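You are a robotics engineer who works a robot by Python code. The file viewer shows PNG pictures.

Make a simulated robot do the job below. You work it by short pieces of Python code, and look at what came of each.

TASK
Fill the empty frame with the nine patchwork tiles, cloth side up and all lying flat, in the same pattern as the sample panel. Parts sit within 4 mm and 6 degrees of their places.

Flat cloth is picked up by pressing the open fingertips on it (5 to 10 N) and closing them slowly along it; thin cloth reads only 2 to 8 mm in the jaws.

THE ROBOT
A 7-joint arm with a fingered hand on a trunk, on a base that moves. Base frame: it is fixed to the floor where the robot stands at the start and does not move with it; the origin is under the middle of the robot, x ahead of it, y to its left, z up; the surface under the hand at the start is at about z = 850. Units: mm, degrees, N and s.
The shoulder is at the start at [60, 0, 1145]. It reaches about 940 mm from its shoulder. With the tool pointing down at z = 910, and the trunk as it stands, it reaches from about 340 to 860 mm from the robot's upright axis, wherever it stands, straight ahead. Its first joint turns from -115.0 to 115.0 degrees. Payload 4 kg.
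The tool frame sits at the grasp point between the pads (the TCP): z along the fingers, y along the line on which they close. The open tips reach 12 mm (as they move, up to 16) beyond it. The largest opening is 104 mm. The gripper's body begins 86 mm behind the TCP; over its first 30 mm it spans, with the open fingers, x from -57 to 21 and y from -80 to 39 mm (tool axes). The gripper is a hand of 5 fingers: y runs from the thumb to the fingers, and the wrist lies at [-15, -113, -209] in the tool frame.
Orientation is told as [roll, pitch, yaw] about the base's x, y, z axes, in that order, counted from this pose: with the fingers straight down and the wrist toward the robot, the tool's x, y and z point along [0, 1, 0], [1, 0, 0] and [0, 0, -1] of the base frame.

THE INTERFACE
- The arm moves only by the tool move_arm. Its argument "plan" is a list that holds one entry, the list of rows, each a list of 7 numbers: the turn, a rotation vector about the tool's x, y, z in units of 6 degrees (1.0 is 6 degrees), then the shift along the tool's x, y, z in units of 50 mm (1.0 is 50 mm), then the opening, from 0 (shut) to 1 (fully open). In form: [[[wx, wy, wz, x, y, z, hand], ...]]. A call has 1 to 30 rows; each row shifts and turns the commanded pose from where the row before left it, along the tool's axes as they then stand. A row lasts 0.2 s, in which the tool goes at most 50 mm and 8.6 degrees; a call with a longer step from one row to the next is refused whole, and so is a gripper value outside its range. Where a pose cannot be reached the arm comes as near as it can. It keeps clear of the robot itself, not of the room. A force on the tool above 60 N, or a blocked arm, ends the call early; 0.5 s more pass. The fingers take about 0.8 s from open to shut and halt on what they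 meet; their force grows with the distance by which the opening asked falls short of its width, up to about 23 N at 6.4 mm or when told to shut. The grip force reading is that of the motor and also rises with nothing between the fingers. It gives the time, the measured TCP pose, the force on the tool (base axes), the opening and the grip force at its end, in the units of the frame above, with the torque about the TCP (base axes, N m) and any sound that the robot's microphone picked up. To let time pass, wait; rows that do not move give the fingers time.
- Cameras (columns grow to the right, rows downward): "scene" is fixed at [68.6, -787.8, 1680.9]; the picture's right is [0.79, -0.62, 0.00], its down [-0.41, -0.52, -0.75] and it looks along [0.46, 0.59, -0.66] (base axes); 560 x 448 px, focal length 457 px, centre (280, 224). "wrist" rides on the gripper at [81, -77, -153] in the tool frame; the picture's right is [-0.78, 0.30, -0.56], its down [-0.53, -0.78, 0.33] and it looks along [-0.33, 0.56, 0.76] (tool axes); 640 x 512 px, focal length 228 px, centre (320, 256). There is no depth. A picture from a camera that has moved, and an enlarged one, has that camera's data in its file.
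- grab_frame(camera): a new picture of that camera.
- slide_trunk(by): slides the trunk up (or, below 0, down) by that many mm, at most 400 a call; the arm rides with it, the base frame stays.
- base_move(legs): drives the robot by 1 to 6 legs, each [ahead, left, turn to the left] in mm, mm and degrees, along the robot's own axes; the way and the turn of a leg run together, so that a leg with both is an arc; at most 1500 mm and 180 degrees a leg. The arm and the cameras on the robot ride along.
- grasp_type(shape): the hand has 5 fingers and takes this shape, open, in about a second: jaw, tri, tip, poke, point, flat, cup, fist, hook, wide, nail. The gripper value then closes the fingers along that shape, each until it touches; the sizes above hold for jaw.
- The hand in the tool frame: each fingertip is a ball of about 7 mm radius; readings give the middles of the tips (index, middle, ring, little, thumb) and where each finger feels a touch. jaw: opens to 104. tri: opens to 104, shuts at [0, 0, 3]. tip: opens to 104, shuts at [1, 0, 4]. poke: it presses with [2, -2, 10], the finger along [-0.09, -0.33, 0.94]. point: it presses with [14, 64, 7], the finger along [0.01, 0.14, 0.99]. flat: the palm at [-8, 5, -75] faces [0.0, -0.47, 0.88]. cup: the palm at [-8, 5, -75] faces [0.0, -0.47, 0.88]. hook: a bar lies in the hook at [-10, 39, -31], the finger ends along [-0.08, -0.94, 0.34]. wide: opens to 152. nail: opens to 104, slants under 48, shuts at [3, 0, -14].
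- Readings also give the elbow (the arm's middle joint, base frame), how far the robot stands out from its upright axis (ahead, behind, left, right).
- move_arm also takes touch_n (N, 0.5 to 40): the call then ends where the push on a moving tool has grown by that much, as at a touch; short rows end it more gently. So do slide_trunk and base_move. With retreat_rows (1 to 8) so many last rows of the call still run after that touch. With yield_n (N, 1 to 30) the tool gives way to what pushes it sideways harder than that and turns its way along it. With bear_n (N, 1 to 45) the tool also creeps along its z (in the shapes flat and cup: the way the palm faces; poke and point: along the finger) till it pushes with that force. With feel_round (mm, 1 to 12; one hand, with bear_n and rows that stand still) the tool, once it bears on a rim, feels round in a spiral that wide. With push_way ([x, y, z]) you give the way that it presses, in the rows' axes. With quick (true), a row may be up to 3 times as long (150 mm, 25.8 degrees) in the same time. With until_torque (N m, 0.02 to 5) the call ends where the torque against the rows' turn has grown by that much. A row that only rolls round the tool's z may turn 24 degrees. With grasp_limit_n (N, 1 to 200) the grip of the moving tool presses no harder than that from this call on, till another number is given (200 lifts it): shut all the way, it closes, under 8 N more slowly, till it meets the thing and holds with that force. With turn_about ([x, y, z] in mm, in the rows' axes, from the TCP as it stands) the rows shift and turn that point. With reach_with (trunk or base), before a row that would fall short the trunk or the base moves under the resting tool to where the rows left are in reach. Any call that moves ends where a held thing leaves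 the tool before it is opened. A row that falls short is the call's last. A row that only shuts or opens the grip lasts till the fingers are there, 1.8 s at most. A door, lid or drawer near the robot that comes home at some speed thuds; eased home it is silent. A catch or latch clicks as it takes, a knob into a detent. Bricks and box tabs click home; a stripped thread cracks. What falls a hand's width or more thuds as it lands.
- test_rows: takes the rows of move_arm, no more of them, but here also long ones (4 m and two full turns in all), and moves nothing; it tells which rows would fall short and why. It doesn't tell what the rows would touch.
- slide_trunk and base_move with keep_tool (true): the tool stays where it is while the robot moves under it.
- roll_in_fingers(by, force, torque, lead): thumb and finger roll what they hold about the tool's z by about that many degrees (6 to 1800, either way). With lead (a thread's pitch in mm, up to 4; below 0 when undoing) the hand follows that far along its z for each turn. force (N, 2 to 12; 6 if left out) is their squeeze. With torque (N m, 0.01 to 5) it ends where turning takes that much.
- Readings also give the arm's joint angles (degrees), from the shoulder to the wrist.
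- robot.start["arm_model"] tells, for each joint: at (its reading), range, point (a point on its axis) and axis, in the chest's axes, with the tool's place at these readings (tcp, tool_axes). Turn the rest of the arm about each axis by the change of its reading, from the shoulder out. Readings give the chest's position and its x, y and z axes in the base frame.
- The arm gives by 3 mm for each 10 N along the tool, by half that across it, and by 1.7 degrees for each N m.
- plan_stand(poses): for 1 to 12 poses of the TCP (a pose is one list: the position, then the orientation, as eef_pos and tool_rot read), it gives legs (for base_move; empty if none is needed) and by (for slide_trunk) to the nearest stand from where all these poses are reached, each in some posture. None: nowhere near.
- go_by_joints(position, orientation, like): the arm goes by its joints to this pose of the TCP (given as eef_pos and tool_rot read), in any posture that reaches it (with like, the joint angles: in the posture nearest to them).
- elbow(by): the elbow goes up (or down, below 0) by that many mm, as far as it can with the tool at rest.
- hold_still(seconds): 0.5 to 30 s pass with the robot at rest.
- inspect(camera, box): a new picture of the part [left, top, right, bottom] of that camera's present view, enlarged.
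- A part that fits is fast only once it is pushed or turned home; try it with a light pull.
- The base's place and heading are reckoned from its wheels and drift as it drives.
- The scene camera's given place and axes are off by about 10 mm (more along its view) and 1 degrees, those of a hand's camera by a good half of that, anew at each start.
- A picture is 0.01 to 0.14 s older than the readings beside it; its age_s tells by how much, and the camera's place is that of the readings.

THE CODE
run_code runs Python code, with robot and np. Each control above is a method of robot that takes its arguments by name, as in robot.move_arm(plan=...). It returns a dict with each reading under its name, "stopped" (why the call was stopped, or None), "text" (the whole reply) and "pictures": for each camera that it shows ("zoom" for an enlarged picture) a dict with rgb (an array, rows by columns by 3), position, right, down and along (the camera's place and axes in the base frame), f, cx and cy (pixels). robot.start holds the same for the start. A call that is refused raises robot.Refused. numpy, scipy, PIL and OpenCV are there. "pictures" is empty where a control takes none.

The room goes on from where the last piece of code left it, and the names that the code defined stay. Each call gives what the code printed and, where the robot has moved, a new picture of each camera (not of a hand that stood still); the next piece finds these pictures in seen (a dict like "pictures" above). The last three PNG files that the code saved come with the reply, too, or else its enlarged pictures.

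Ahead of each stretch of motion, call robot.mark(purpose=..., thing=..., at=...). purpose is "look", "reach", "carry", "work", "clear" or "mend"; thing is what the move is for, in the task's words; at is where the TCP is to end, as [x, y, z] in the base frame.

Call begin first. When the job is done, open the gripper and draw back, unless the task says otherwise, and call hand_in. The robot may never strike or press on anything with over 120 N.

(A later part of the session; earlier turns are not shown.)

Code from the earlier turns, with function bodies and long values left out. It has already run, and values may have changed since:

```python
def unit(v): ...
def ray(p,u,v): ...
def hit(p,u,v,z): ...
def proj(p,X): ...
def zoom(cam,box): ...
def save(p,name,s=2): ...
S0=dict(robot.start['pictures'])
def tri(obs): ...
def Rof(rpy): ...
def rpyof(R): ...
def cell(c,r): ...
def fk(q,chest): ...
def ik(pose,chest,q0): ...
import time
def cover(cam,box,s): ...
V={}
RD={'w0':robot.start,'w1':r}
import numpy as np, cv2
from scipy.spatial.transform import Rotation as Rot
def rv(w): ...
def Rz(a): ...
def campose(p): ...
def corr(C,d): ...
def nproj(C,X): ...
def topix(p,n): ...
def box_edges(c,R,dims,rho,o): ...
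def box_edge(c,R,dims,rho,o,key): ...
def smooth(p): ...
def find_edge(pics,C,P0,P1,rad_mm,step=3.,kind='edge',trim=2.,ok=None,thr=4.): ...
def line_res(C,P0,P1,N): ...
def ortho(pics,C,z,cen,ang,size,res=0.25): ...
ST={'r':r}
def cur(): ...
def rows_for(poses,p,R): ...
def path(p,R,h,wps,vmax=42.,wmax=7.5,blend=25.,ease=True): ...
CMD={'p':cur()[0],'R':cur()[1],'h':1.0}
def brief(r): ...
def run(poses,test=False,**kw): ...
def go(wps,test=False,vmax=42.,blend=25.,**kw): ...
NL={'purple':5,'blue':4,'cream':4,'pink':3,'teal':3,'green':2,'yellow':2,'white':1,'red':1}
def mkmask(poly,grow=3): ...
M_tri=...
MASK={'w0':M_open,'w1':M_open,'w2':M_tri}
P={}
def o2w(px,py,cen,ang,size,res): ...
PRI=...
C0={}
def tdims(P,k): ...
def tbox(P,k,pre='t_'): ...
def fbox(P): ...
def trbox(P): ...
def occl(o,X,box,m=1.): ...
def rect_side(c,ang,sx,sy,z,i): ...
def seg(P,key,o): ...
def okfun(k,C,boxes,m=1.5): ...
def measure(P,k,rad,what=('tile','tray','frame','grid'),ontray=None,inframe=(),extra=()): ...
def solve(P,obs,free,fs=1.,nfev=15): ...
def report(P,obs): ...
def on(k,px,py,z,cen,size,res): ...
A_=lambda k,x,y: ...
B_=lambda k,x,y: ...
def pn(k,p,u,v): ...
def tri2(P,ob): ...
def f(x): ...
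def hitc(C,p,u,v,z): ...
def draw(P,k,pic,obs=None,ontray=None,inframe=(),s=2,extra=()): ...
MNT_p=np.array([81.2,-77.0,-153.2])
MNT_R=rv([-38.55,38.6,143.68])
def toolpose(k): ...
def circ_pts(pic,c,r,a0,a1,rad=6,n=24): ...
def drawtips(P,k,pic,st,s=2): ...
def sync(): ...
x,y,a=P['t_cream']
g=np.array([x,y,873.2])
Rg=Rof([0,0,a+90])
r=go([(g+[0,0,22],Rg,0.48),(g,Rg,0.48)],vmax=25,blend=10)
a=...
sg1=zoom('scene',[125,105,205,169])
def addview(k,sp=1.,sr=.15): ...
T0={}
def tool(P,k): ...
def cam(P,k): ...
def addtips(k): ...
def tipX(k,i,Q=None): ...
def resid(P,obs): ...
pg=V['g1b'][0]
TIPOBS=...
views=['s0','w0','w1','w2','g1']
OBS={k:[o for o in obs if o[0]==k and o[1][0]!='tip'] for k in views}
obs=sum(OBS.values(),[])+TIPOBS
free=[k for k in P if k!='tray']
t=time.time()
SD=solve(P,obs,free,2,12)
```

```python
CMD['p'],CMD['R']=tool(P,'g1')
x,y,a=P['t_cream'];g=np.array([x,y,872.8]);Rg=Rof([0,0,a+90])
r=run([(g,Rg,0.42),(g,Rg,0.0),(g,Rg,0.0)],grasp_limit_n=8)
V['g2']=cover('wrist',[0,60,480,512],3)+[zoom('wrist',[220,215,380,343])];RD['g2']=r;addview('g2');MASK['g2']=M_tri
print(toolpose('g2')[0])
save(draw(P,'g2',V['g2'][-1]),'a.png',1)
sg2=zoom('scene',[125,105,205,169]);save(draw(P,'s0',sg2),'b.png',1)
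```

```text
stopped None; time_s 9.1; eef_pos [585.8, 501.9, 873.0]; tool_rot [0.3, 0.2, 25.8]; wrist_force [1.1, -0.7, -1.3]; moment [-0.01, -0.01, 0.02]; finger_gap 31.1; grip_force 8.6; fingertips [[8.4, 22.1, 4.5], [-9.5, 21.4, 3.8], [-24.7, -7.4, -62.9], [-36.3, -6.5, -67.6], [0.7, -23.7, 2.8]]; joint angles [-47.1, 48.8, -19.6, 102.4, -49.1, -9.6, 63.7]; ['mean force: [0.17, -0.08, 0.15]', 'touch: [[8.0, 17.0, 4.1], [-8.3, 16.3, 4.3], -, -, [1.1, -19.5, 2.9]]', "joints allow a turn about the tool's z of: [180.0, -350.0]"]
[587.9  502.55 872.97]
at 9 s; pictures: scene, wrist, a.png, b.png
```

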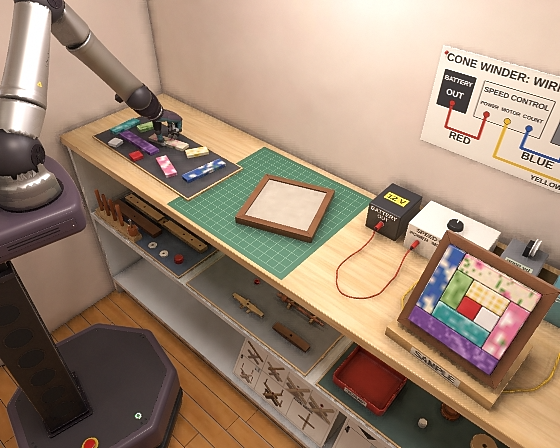

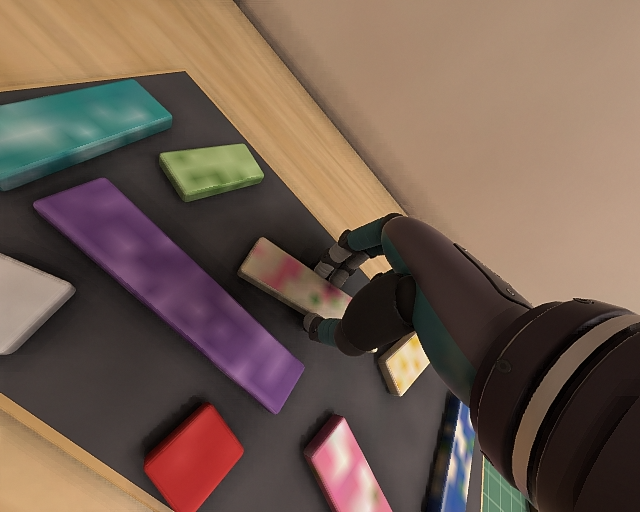

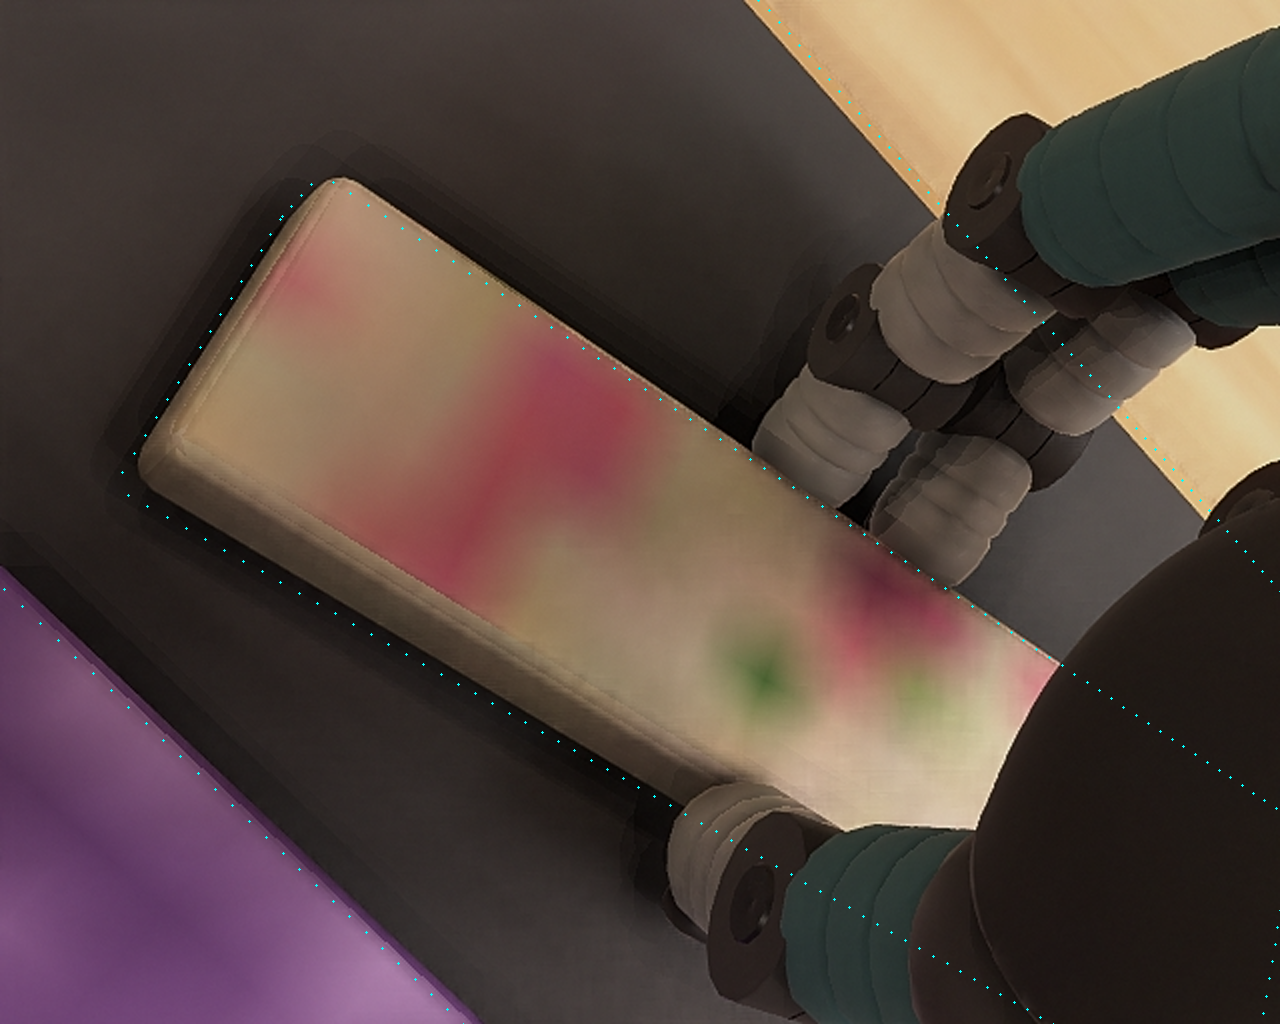

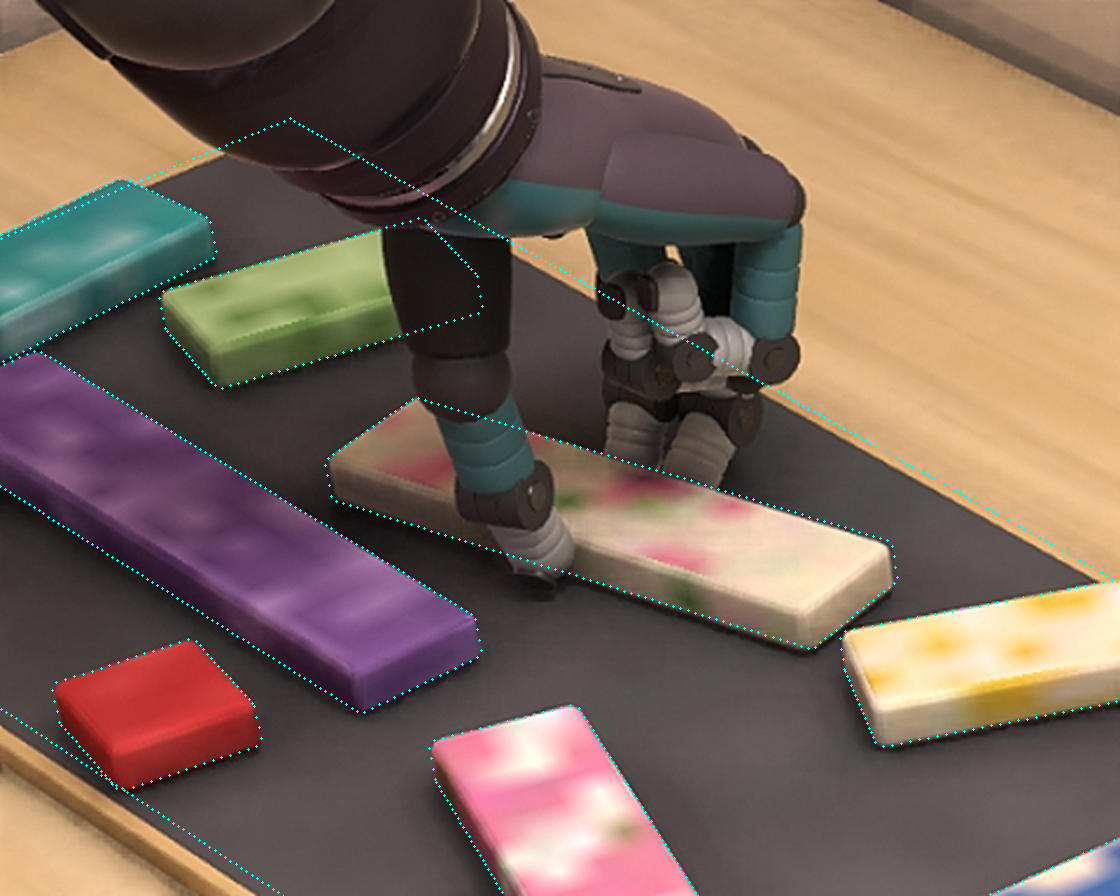

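```python
def hbox(P,st,name):
    p,R=tool(P,st);h=P['h_'+st]
    return p+R@h[:3],R@rv(h[3:])@HB[st],tdims(P,name)
HB={}
HB_side=np.diag([1,-1,-1.]);HB_end=np.array([[0,1,0],[1,0,0],[0,0,-1.]])
_seg0=seg
def seg(P,key,o):
    if key[0]=='h': return box_edge(*hbox(P,key[1],key[2]),P['tile'][3],o,key[3])
    return _seg0(P,key,o)
def handboxes(P,st,half=17.6):
    p,R=tool(P,st);out=[]
    for lo_,hi_ in [((-11,-half-20,-15),(11,-half+3,14)),((-14,-half-45,-130),(14,-half-2,-15)),((-18,half-3,-15),(18,half+22,12)),((-20,half,-130),(20,half+48,-15)),((-52,-20,-130),(-15,50,-28)),((-60,-130,-220),(25,45,-70))]:
        lo_,hi_=np.array(lo_,float),np.array(hi_,float);out.append((p+R@((lo_+hi_)/2),R,hi_-lo_))
    return out
M_grip=mkmask([(300,335),(302,313),(325,311),(342,316),(350,295),(368,278),(338,290),(311,275),(335,232),(385,210),(410,210),(640,300),(640,512),(470,512),(468,410),(420,335),(360,358),(335,350),(308,342)],2)
def meas_held(P,k,st,name,rad,half=17.6):
    C=cam(P,k);b=hbox(P,st,name);obs=[]
    for e in box_edges(*b,P['tile'][3],C[0]):
        key=('h',st,name,e)
        N=find_edge(V[k],C,*seg(P,key,C[0]),rad,ok=okfun(k,C,handboxes(P,st,half) if k[0]=='s' else [],0),step=2.,trim=1.5)
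        if len(N)>=2: obs.append((k,key,N))
    return obs
def localize(k,ontray,inframe=(),what=('tile','frame','grid'),extra=lambda:(),rads=((3,4),(1.5,2),(.8,1))):
    for rad,fs in rads:
        o=measure(P,k,rad,what,ontray,inframe,extra());SD=solve(P,o,['n_'+k],fs)
    OBS[k]=o;report(P,o);p,R=tool(P,k);print(k,'tool',p,rpyof(R),'noise',P['n_'+k],'sd',SD['n_'+k][:3])
    return p,R
ontray=[n for n in NL if n!='cream'];MASK['g2']=M_grip
p,R=localize('g2',ontray)
V['sg2']=[sg2];HB['g2']=HB_side;P['h_g2']=np.array([0,0,7.5,0,0,0.]);PRI['h_g2']=(P['h_g2'].copy(),np.array([3,3,3,3,3,3.]))
for rad,fs in ((2,3),(1,1)):
    o=meas_held(P,'g2','g2','cream',rad)+meas_held(P,'sg2','g2','cream',rad);SD=solve(P,o,['h_g2'],fs)
report(P,o);print(P['h_g2'],SD['h_g2']);c,Rt,_=hbox(P,'g2','cream');print(c,Rot.from_matrix(Rt).as_euler('xyz',degrees=True))
def fw(a,b,z=0):
    f=P['frame'];return np.array([f[0],f[1],z])+Rz(f[2])@[b,-a,0]
def fl(X):
    f=P['frame'];v=Rz(f[2]).T@(np.array(X)-[f[0],f[1],f[6]]);return np.array([-v[1],v[0],v[2]])
def tool_for(st,a,b,zb,yaw):
    """tool pose that puts the held tile level, centre (a,b) in the frame, bottom zb over the floor"""
    h=P['h_'+st];Rt=Rof([0,0,P['frame'][2]+yaw]);R=Rt@rv(h[3:]).T
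    return fw(a,b,P['frame'][6]+zb+P['tile'][2]/2)-R@h[:3],R
hv,Rh=tool_for('g2',18.3,72.2,16,0)
print(hv,rpyof(Rh))
CMD['p'],CMD['R']=p,R
wps=[(p+[0,0,55],R,0),(hv+[0,0,35],Rh,0),(hv,Rh,0)]
print(go(wps,test=True))
robot.mark(purpose='carry',thing='cream tile',at=hv.tolist())
r=go(wps,vmax=40)
```

```text
{('g2', 't_'): (409, 0.04)}
g2 tool [586.46 502.4  873.22] [ 0.11  0.27 25.89] noise [-1.43 -0.15  0.24  0.06  0.03 -0.1 ] sd [0.05 0.06 0.07]
{('g2', 'h'): (75, 0.03), ('sg2', 'h'): (75, 0.13)}
[-0.8  -0.6   7.49  0.3   0.19  1.05] [0.1  0.26 0.44 0.79 0.46 0.27]
[586.23 501.42 865.73] [  0.57  -0.3  114.83]
[770.5   21.45 899.17] [-0.19 -0.29 32.5 ]
every row is in reach
fingertips at the last pose, as now bent (base frame): [[783.0, 40.0, 894.0], [792.0, 26.0, 894.0], [776.0, -3.0, 961.0], [781.0, -13.0, 966.0], [748.0, 10.0, 895.0]]
stopped None; time_s 13.6; eef_pos [768.6, 22.2, 897.2]; tool_rot [-0.1, -0.4, 32.3]; wrist_force [-0.6, -0.7, 0.2]; moment [-0.01, 0.02, -0.02]; finger_gap 30.2; grip_force 7.9; fingertips [[8.4, 22.1, 4.5], [-9.5, 21.4, 3.8], [-24.6, -4.1, -65.9], [-37.2, -6.0, -70.7], [0.2, -23.8, 3.3]]; joint angles [51.7, 84.4, 71.9, 56.4, -50.6, 47.4, -42.0]; ['touch: [[7.2, 16.6, 3.9], [-9.3, 17.5, 3.9], -, -, [-0.6, -18.3, 3.4]]', "joints allow a turn about the tool's z of: [150.0, -40.0]"]
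at 14 s; pictures: scene, wrist
```

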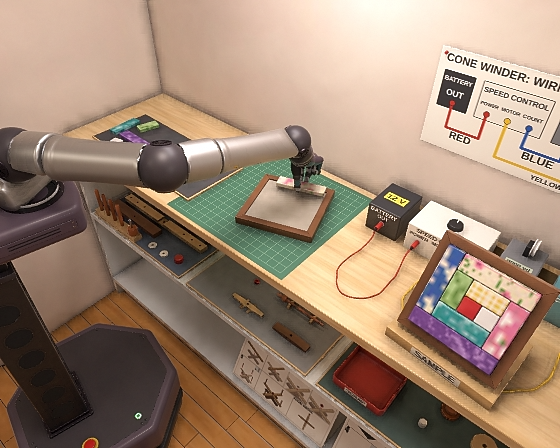

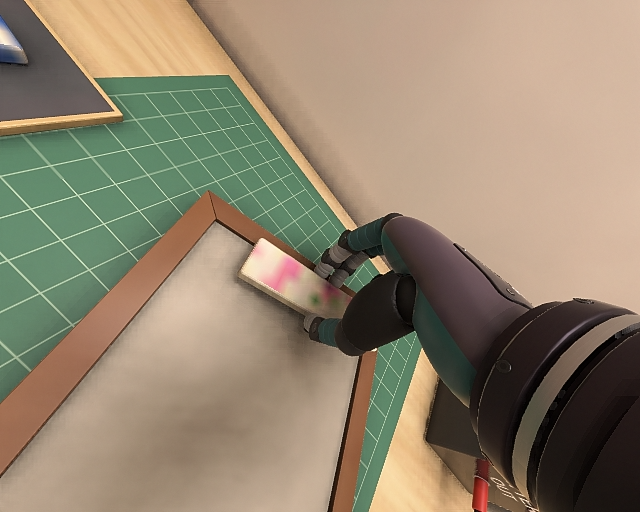

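```python
def shoot(k,mask,scene=True,wbox=(0,100,480,512)):
    V[k]=[zoom('wrist',[215,210,375,338])]+cover('wrist',list(wbox),3);RD[k]=ST['r'];addview(k);MASK[k]=mask
    if scene:
        u=proj(S0['scene'],toolpose(k)[0]);u=np.round(u).astype(int)
        V['s'+k]=[zoom('scene',[int(u[0])-50,int(u[1])-38,int(u[0])+50,int(u[1])+42])]
def edges_of(b,o): return list(box_edges(*b,P['tile'][3],o).values())
def held_report(st,name):
    c,Rt,d=hbox(P,st,name);Rl=Rz(P['frame'][2]).T@Rt
    cor=np.array([fl(c+Rt@(d/2*[sx,sy,-1])) for sx in(-1,1) for sy in(-1,1)])
    print('held',name,'centre',fl(c),'euler',Rot.from_matrix(Rl).as_euler('xyz',degrees=True),'\n bottom corners',cor.tolist().__repr__() and cor.round(2).tolist(),'half',P['frame'][3]/2)
def fit_held(k,prev,name,half=17.6,rads=((2,3),(1,1.5),(.7,1))):
    HB[k]=HB[prev];P['h_'+k]=P['h_'+prev].copy();PRI['h_'+k]=(P['h_'+k].copy(),np.array([1,1,1,2,2,2.]))
    for rad,fs in rads:
        o=meas_held(P,k,k,name,rad,half)+(meas_held(P,'s'+k,k,name,rad,half) if 's'+k in V else []);SD=solve(P,o,['h_'+k],fs)
    report(P,o);print('h',P['h_'+k],'sd',SD['h_'+k]);OBS['h'+k]=o;return o
def show(k,name,inframe=(),ontray=()):
    ob=OBS.get(k,[])+OBS.get('h'+k,[])
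    ex=lambda kk:edges_of(hbox(P,k,name),cam(P,kk)[0]) if name else []
    save(draw(P,k,V[k][0],ob,ontray,inframe,extra=ex(k)),'a.png',1)
    save(draw(P,'s'+k,V['s'+k][0],ob,ontray,inframe,extra=ex('s'+k)),'b.png',1)
shoot('p1',M_grip)
HB['p1']=HB_side;P['h_p1']=P['h_g2'].copy()
p,R=localize('p1',[],what=('frame','grid'),extra=lambda:[hbox(P,'p1','cream')])
fit_held('p1','g2','cream');held_report('p1','cream');show('p1','cream')
```

```text
{('p1', 'fout'): (94, 0.13), ('p1', 'fin'): (36, 0.17), ('p1', 'ffl'): (37, 0.08), ('p1', 'grid'): (75, 0.05)}
p1 tool [768.64  22.01 897.33] [-0.21 -0.32 32.29] noise [-0.28  0.87 -0.25 -0.07  0.05 -0.03] sd [0.15 0.1  0.12]
{('p1', 'h'): (75, 0.05), ('sp1', 'h'): (65, 0.06)}
h [-1.49 -0.71  7.82  0.36  0.28  0.47] sd [0.11 0.25 0.31 0.71 0.39 0.36]
held cream centre [17.55 70.82 19.7 ] euler [ 0.04 -0.07 90.37] 
 bottom corners [[88.92, 88.9, 13.73], [89.15, 53.67, 13.75], [-54.07, 87.97, 13.91], [-53.84, 52.73, 13.94]] half 90.7426724335866
at 14 s; pictures: a.png, b.png
```

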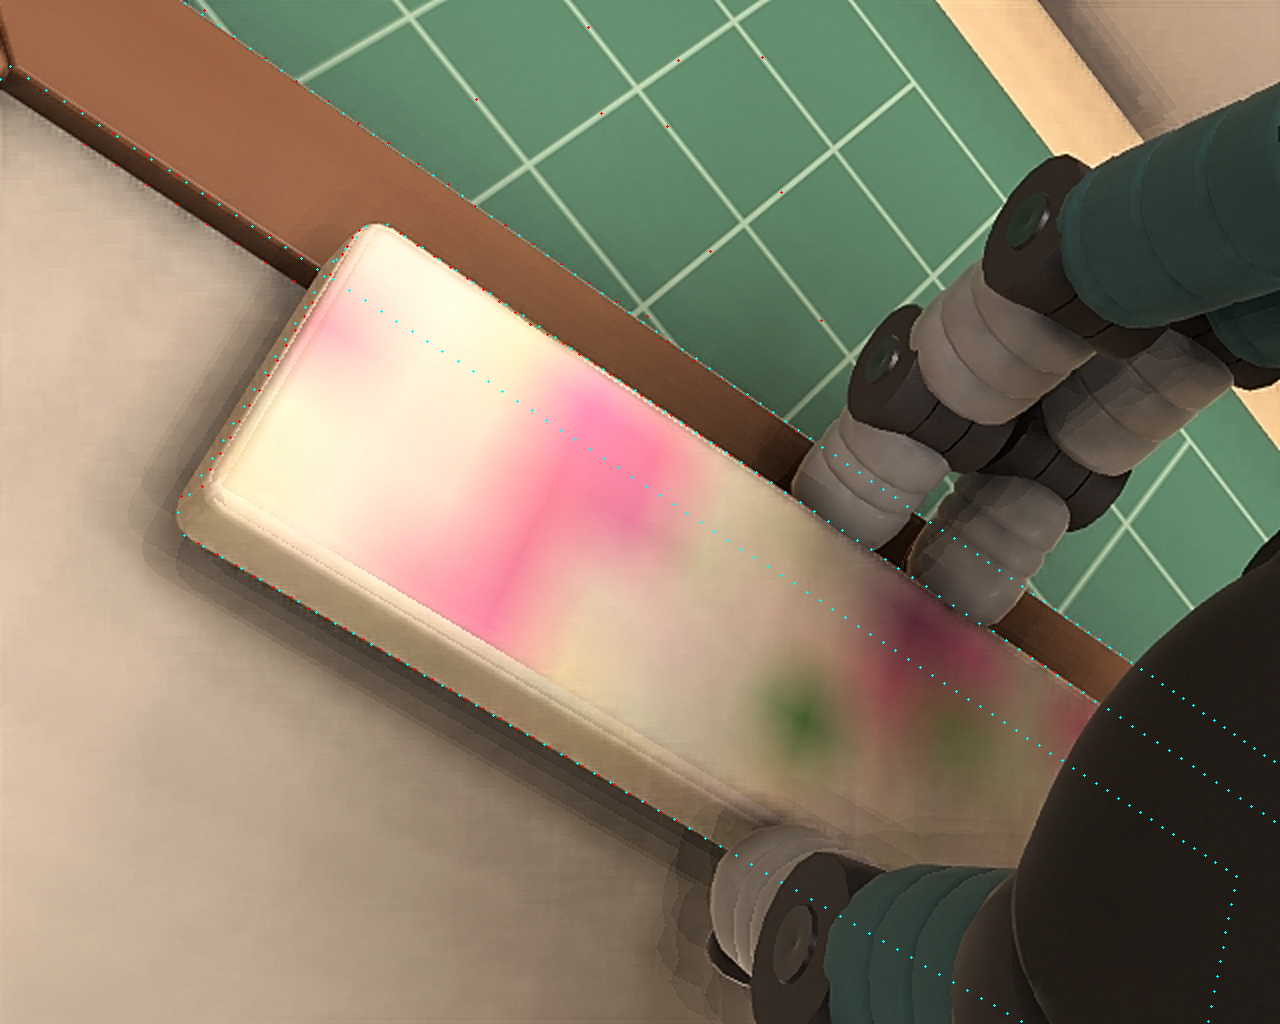

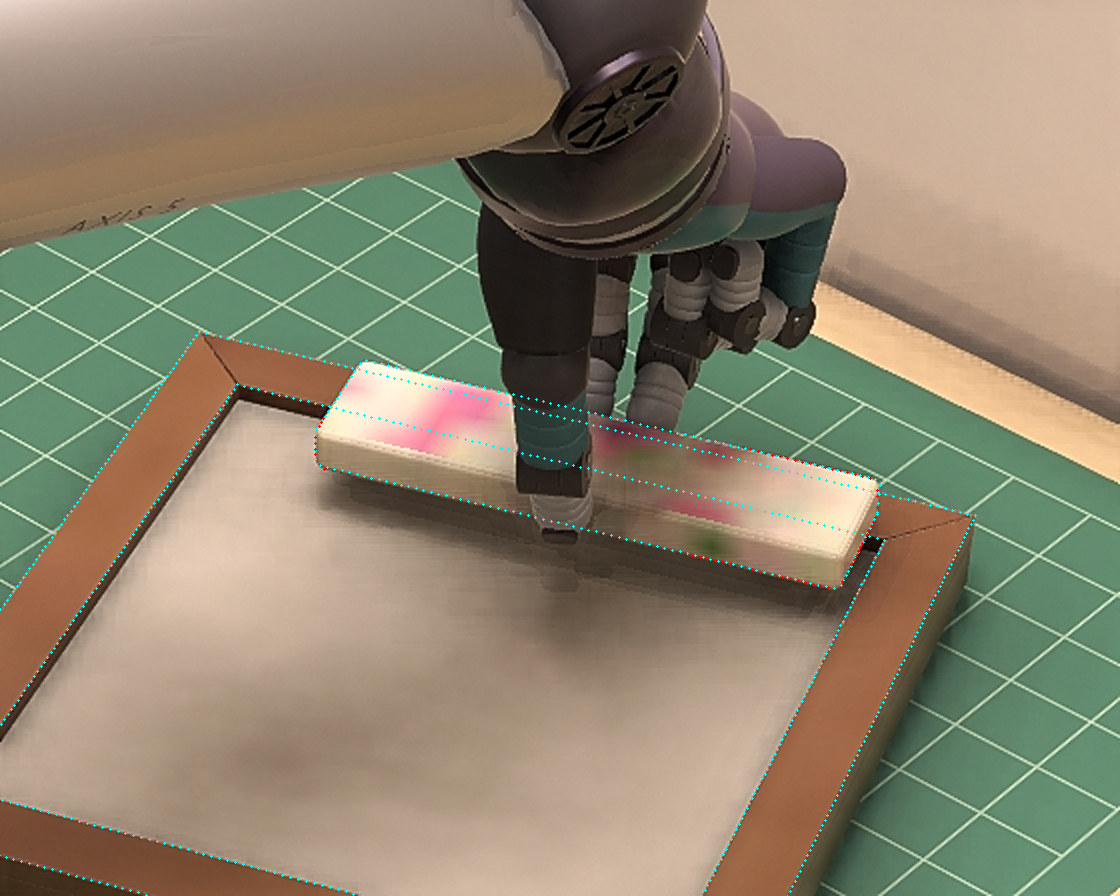

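```python
a=zoom('wrist',[190,180,297,266]);b=zoom('wrist',[290,340,397,426])
save(draw(P,'p1',a,OBS['p1'],[]),'a.png',1);save(draw(P,'p1',b,OBS['p1'],[]),'b.png',1)
V['p1']+=[a,b]
```

```text
at 14 s; pictures: a.png, b.png
```

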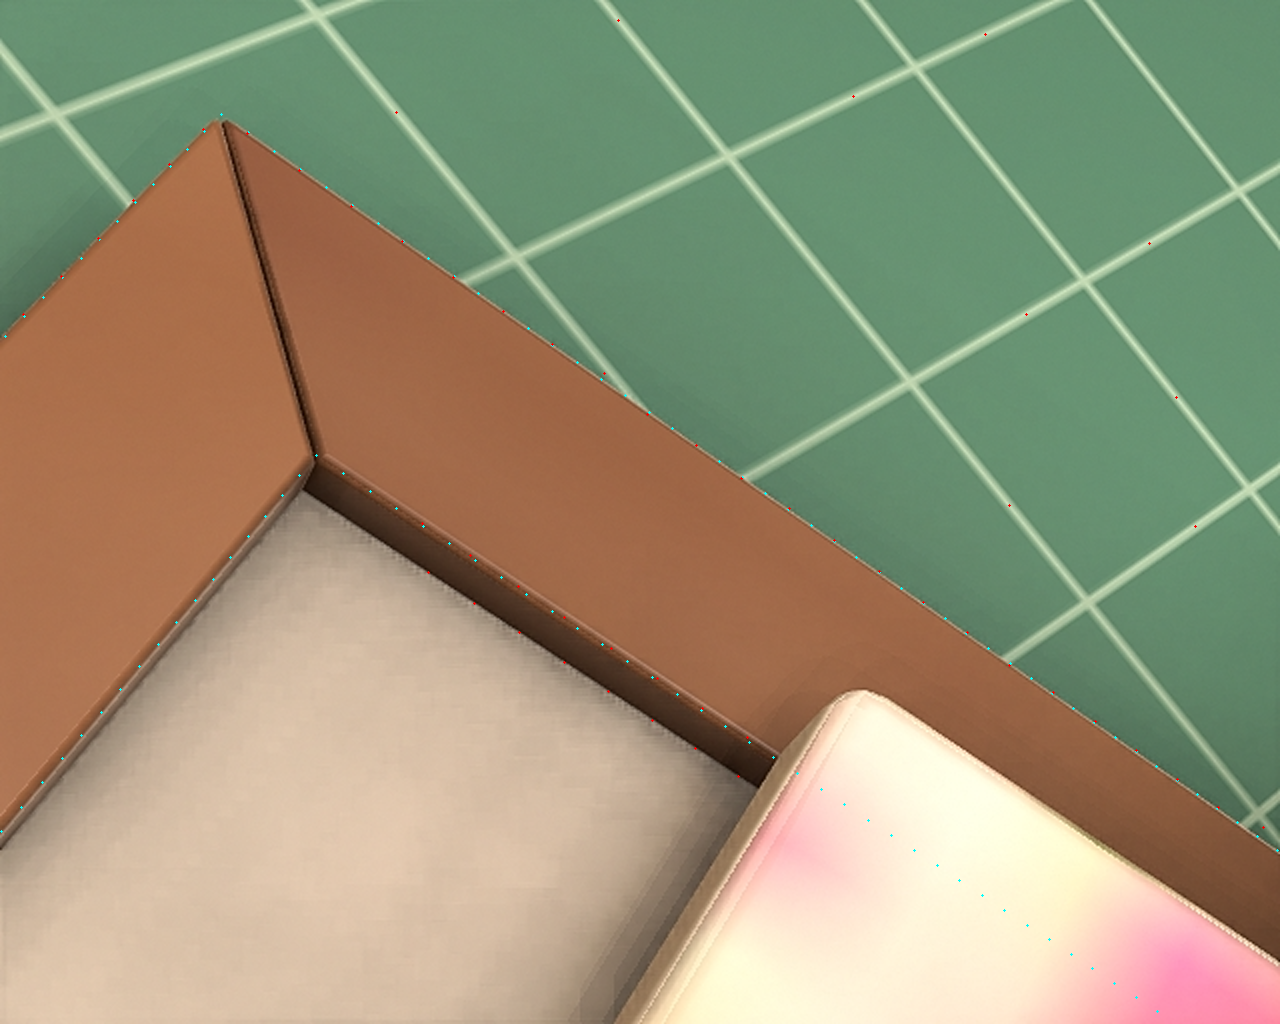

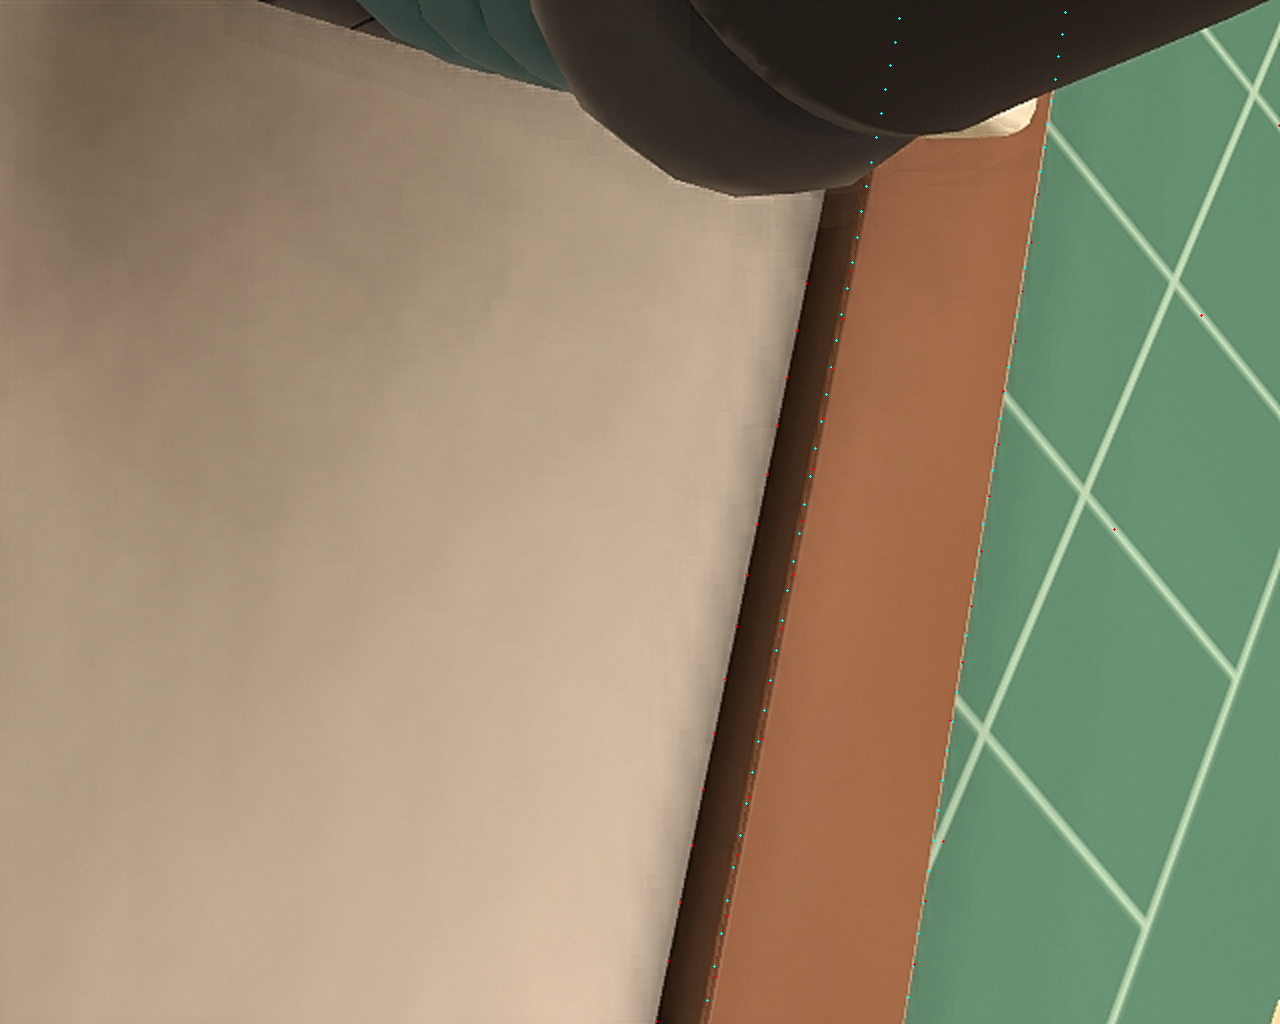

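```python
P['rf']=np.array([.7]);PRI['rf']=(np.array([.7]),np.array([.15]))
def seg(P,key,o):
    t=key[0]
    if t=='h': return box_edge(*hbox(P,key[1],key[2]),P['tile'][3],o,key[3])
    if t in('fout','fin'):
        f=P['frame'];rf=P['rf'][0];i=key[1];sg=1 if t=='fout' else -1
        s=(f[4] if t=='fout' else f[3])-2*sg*rf
        a,b=rect_side(f,f[2],s,s,f[5]-rf,i);out=sg*Rz(f[2]-90*i)[:,0]
        v=o-a;h_,z_=v@out,v[2];n=unit(z_*out-h_*np.array([0,0,1.]))
        return a+rf*n,b+rf*n
    return _seg0(P,key,o)
_measure0=measure
def measure(P,k,rad,what=('tile','frame','grid'),ontray=None,inframe=(),extra=()):
    obs=_measure0(P,k,rad,[w for w in what if w!='frame'],ontray,inframe,extra)
    if 'frame' in what:
        C=cam(P,k);o=C[0];ontray=list(NL) if ontray is None else list(ontray)
        allb=[tbox(P,n) for n in ontray]+[tbox(P,n,'f_') for n in inframe]+list(extra)
        f=P['frame'];ol=Rz(f[2]).T@(o-[f[0],f[1],0]);sd=[ol[0],-ol[1],-ol[0],ol[1]]
        for i in range(4):
            keys=[]
            if sd[i]<f[4]/2-3: keys.append((('fout',i),3))
            if sd[i]>f[3]/2+3: keys.append((('fin',i),8))
            elif sd[i]<f[3]/2-3: keys.append((('ffl',i),6))
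            for key,tr in keys:
                N=find_edge(V[k],C,*seg(P,key,o),rad,ok=okfun(k,C,allb,1.5),step=4.,trim=tr,thr=10)
                if len(N)>=2: obs.append((k,key,N))
    return obs
for k in ('s0','w0','w1'):
    OBS[k]=[o for o in OBS[k] if o[1][0] in('t_','grid')]+measure(P,k,1.2,('frame',))
OBS['p1']=measure(P,'p1',.9,('frame','grid'),[],(),[hbox(P,'p1','cream')])
allv=['s0','w0','w1','w2','g1','g2','p1']
obs=sum([OBS[k] for k in allv],[])+TIPOBS
free=[k for k in P if k!='tray' and not k.startswith('h_')]
t=time.time();SD=solve(P,obs,free,1.5,8);report(P,obs);print(time.time()-t)
for k in free: print(k,P[k],SD[k])
P['h_p1']=P['h_g2'].copy()
fit_held('p1','g2','cream',rads=((.7,1),(.45,1)));held_report('p1','cream');show('p1','cream')
print(tool(P,'p1')[0],rpyof(tool(P,'p1')[1]))
```

```text
{('s0', 't_'): (713, 0.09), ('s0', 'grid'): (179, 0.05), ('s0', 'fout'): (106, 0.07), ('s0', 'ffl'): (90, 0.02), ('s0', 'fin'): (90, 0.04), ('w0', 't_'): (319, 0.05), ('w0', 'grid'): (132, 0.07), ('w0', 'fout'): (28, 0.09), ('w0', 'ffl'): (27, 0.08), ('w0', 'fin'): (45, 0.06), ('w1', 't_'): (595, 0.06), ('w1', 'grid'): (102, 0.05), ('w1', 'fout'): (80, 0.05), ('w1', 'ffl'): (67, 0.04), ('w1', 'fin'): (19, 0.05), ('w2', 't_'): (583, 0.04), ('w2', 'grid'): (25, 0.09), ('g1', 't_'): (476, 0.04), ('g2', 't_'): (409, 0.03), ('p1', 'grid'): (75, 0.05), ('p1', 'fout'): (96, 0.12), ('p1', 'ffl'): (69, 0.02), ('w2', 'tip'): (72, 0.08), ('s0', 'tip'): (144, 0.12), ('g1', 'tip'): (72, 0.06)}
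55.7527060508728
mount [-4.13  0.17 -8.74  0.1   0.3  -0.22] [0.36 0.43 0.52 0.09 0.08 0.11]
scam [-6.72 -0.71 -2.19  0.12  0.01 -1.02] [2.71 1.08 2.74 0.03 0.09 0.08]
drift [-1.3  -1.14 -0.1 ] [1.23 1.71 0.15]
tile [35.96  0.67 11.79  1.64] [0.07 0.07 0.3  0.28]
ztray [859.3] [0.59]
zmat [849.93] [0.58]
t_purple [506.06 558.32 -79.68] [0.69 0.65 0.13]
t_blue [598.79 286.36   4.28] [0.59 0.54 0.15]
t_cream [587.33 501.88 -64.36] [0.61 0.56 0.14]
t_pink [515.24 376.04 -99.13] [0.59 0.56 0.14]
t_teal [513.58 688.62  15.14] [0.86 0.79 0.17]
t_green [577.21 639.16  -3.08] [0.76 0.69 0.18]
t_yellow [633.41 390.9  -16.2 ] [0.55 0.5  0.18]
t_white [443.87 603.92  26.34] [0.79 0.75 0.32]
t_red [464.43 486.69  -1.2 ] [0.66 0.64 0.25]
grid [685.    50.96  11.54  24.12  25.31] [0.86 0.79 0.12 0.04 0.05]
frame [699.48  -2.23  31.41 181.31 219.91 874.64 869.77] [0.95 0.87 0.13 0.39 0.46 0.59 0.59]
n_w0 [-0.08 -0.07  0.3  -0.02  0.01 -0.  ] [0.97 0.97 0.53 0.07 0.07 0.14]
n_w1 [ 0.28  0.34 -0.21 -0.03 -0.05  0.02] [0.48 0.48 0.52 0.06 0.07 0.07]
n_w2 [-0.22 -0.6   0.09 -0.02 -0.05  0.04] [0.52 0.5  0.42 0.07 0.08 0.07]
rtip [6.89 7.17 8.1 ] [0.25 0.29 0.24]
n_g1 [ 1.17  0.2  -0.02  0.03  0.01  0.04] [0.52 0.5  0.46 0.07 0.08 0.07]
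tp_w2 [  8.78  36.08   3.73  -8.69  36.57   4.28   0.38 -36.95   3.27] [0.29 0.35 0.38 0.3  0.35 0.38 0.27 0.37 0.38]
tp_g1 [  8.59  32.48   4.46  -8.54  32.1    4.17   0.54 -31.71   2.44] [0.28 0.35 0.37 0.29 0.35 0.38 0.27 0.38 0.36]
n_g2 [-1.03 -0.14  0.13  0.06  0.02 -0.08] [0.52 0.51 0.46 0.07 0.09 0.07]
n_p1 [-0.07  0.24 -0.29 -0.07  0.04 -0.01] [0.87 0.83 0.46 0.07 0.09 0.07]
rf [0.71] [0.15]
{('p1', 'h'): (64, 0.03), ('sp1', 'h'): (64, 0.12)}
h [-1.17 -0.47  8.28  0.13  0.03  0.66] sd [0.11 0.26 0.3  0.71 0.36 0.35]
held cream centre [17.22 71.1  19.24] euler [-0.19  0.18 90.24] 
 bottom corners [[88.74, 89.06, 13.62], [88.89, 53.78, 13.5], [-54.41, 88.46, 13.18], [-54.26, 53.17, 13.06]] half 90.65711175916043
[768.85  21.37 897.29] [-0.21 -0.32 32.32]
at 14 s; pictures: a.png, b.png
```

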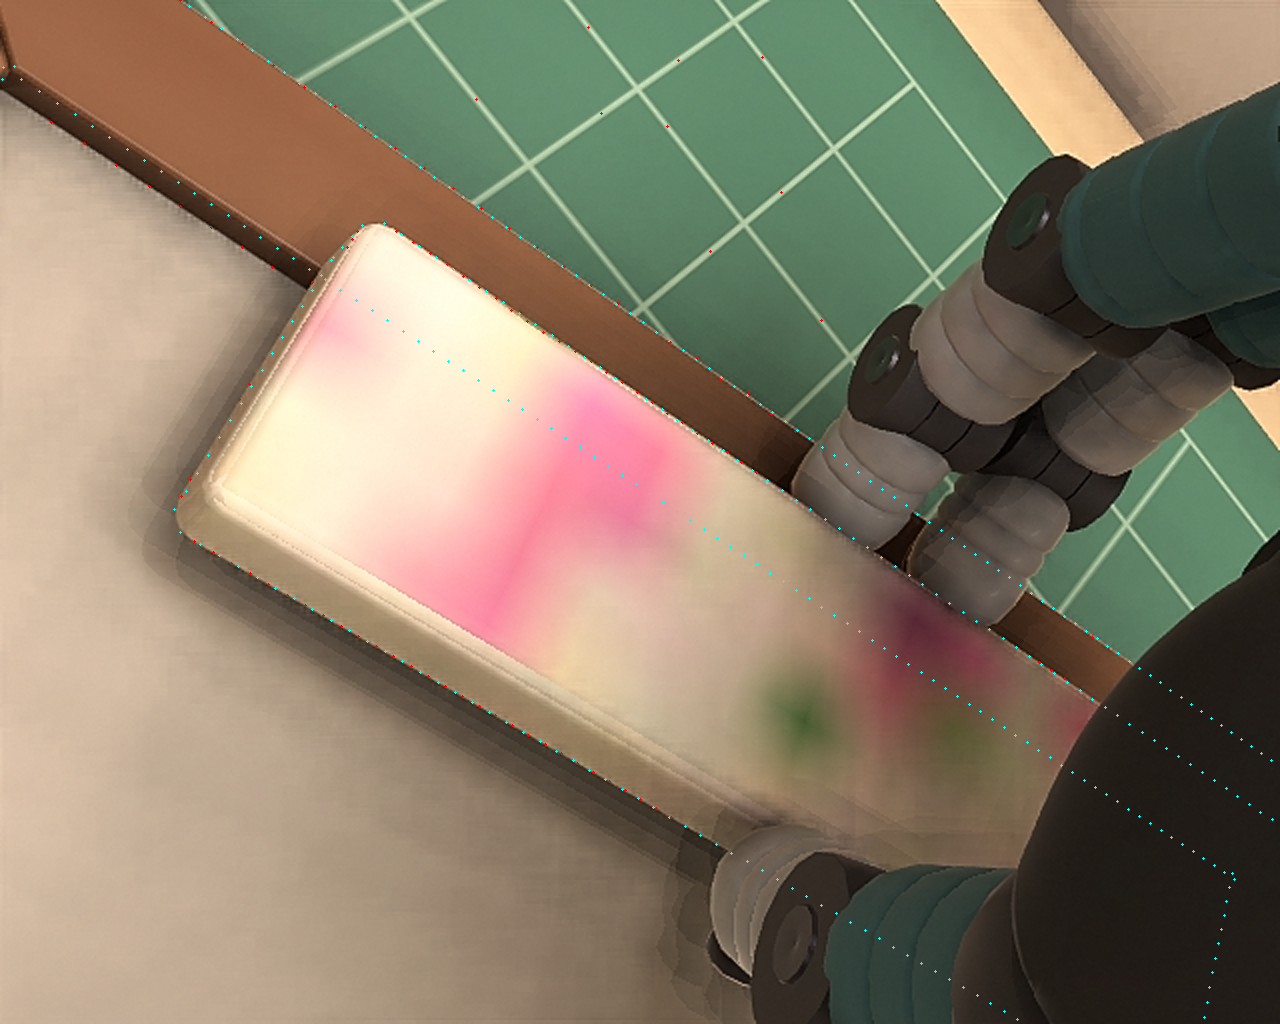

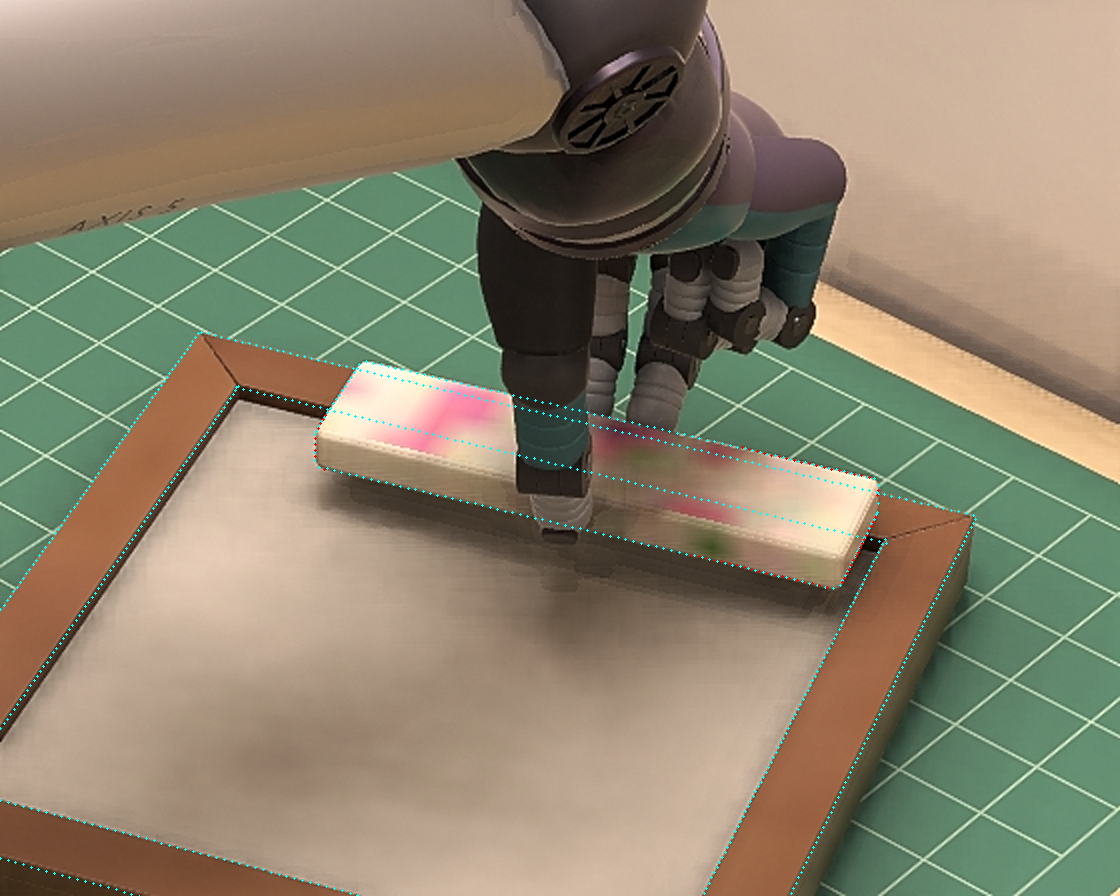

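```python
CMD['p'],CMD['R']=tool(P,'p1')
poses=[(*tool_for('p1',18.35,72.25,z,0),0) for z in (10,7,5,3.8,2.8)]
robot.mark(purpose='carry',thing='cream tile',at=poses[-1][0].tolist())
r=run(poses,touch_n=3)
shoot('p2',M_grip);HB['p2']=HB_side;P['h_p2']=P['h_p1'].copy()
p,R=localize('p2',[],what=('frame','grid'),extra=lambda:[hbox(P,'p2','cream')]);print('cmd',CMD['p'],rpyof(CMD['R']))
fit_held('p2','p1','cream',rads=((.7,1),(.45,1)));held_report('p2','cream');show('p2','cream')
```

```text
stopped None; time_s 15.1; eef_pos [770.1, 21.5, 888.2]; tool_rot [-0.1, -0.4, 32.3]; wrist_force [-1.8, -0.1, 1.2]; moment [0.06, -0.02, 0.0]; finger_gap 30.0; grip_force 7.8; fingertips [[8.4, 22.1, 4.5], [-9.5, 21.4, 3.8], [-24.6, -4.1, -65.9], [-37.2, -6.0, -70.7], [0.2, -23.8, 3.3]]; joint angles [51.1, 85.4, 71.6, 55.3, -50.6, 47.0, -42.8]; ['touch: [[7.8, 16.9, 4.5], [-9.4, 17.1, 4.3], -, -, [0.3, -19.1, 2.7]]', "joints allow a turn about the tool's z of: [150.0, -40.0]"]
{('p2', 'grid'): (68, 0.05), ('p2', 'fout'): (90, 0.14), ('p2', 'ffl'): (73, 0.02)}
p2 tool [771.39  20.9  887.53] [-0.19 -0.3  32.29] noise [-0.22  0.23  0.19  0.06  0.02 -0.08] sd [0.12 0.09 0.11]
cmd [770.47  21.   886.75] [-0.03 -0.13 32.07]
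{('p2', 'h'): (76, 0.03), ('sp2', 'h'): (63, 0.05)}
h [-1.29 -0.85  8.08  0.46 -1.66  1.06] sd [0.1  0.23 0.28 0.7  0.34 0.32]
held cream centre [19.07 72.64  9.68] euler [ 0.15  1.84 89.81] 
 bottom corners [[90.86, 90.03, 6.04], [90.74, 54.75, 6.13], [-52.22, 90.5, 1.44], [-52.34, 55.22, 1.53]] half 90.65711175916043
at 15 s; pictures: scene, wrist, a.png, b.png
```

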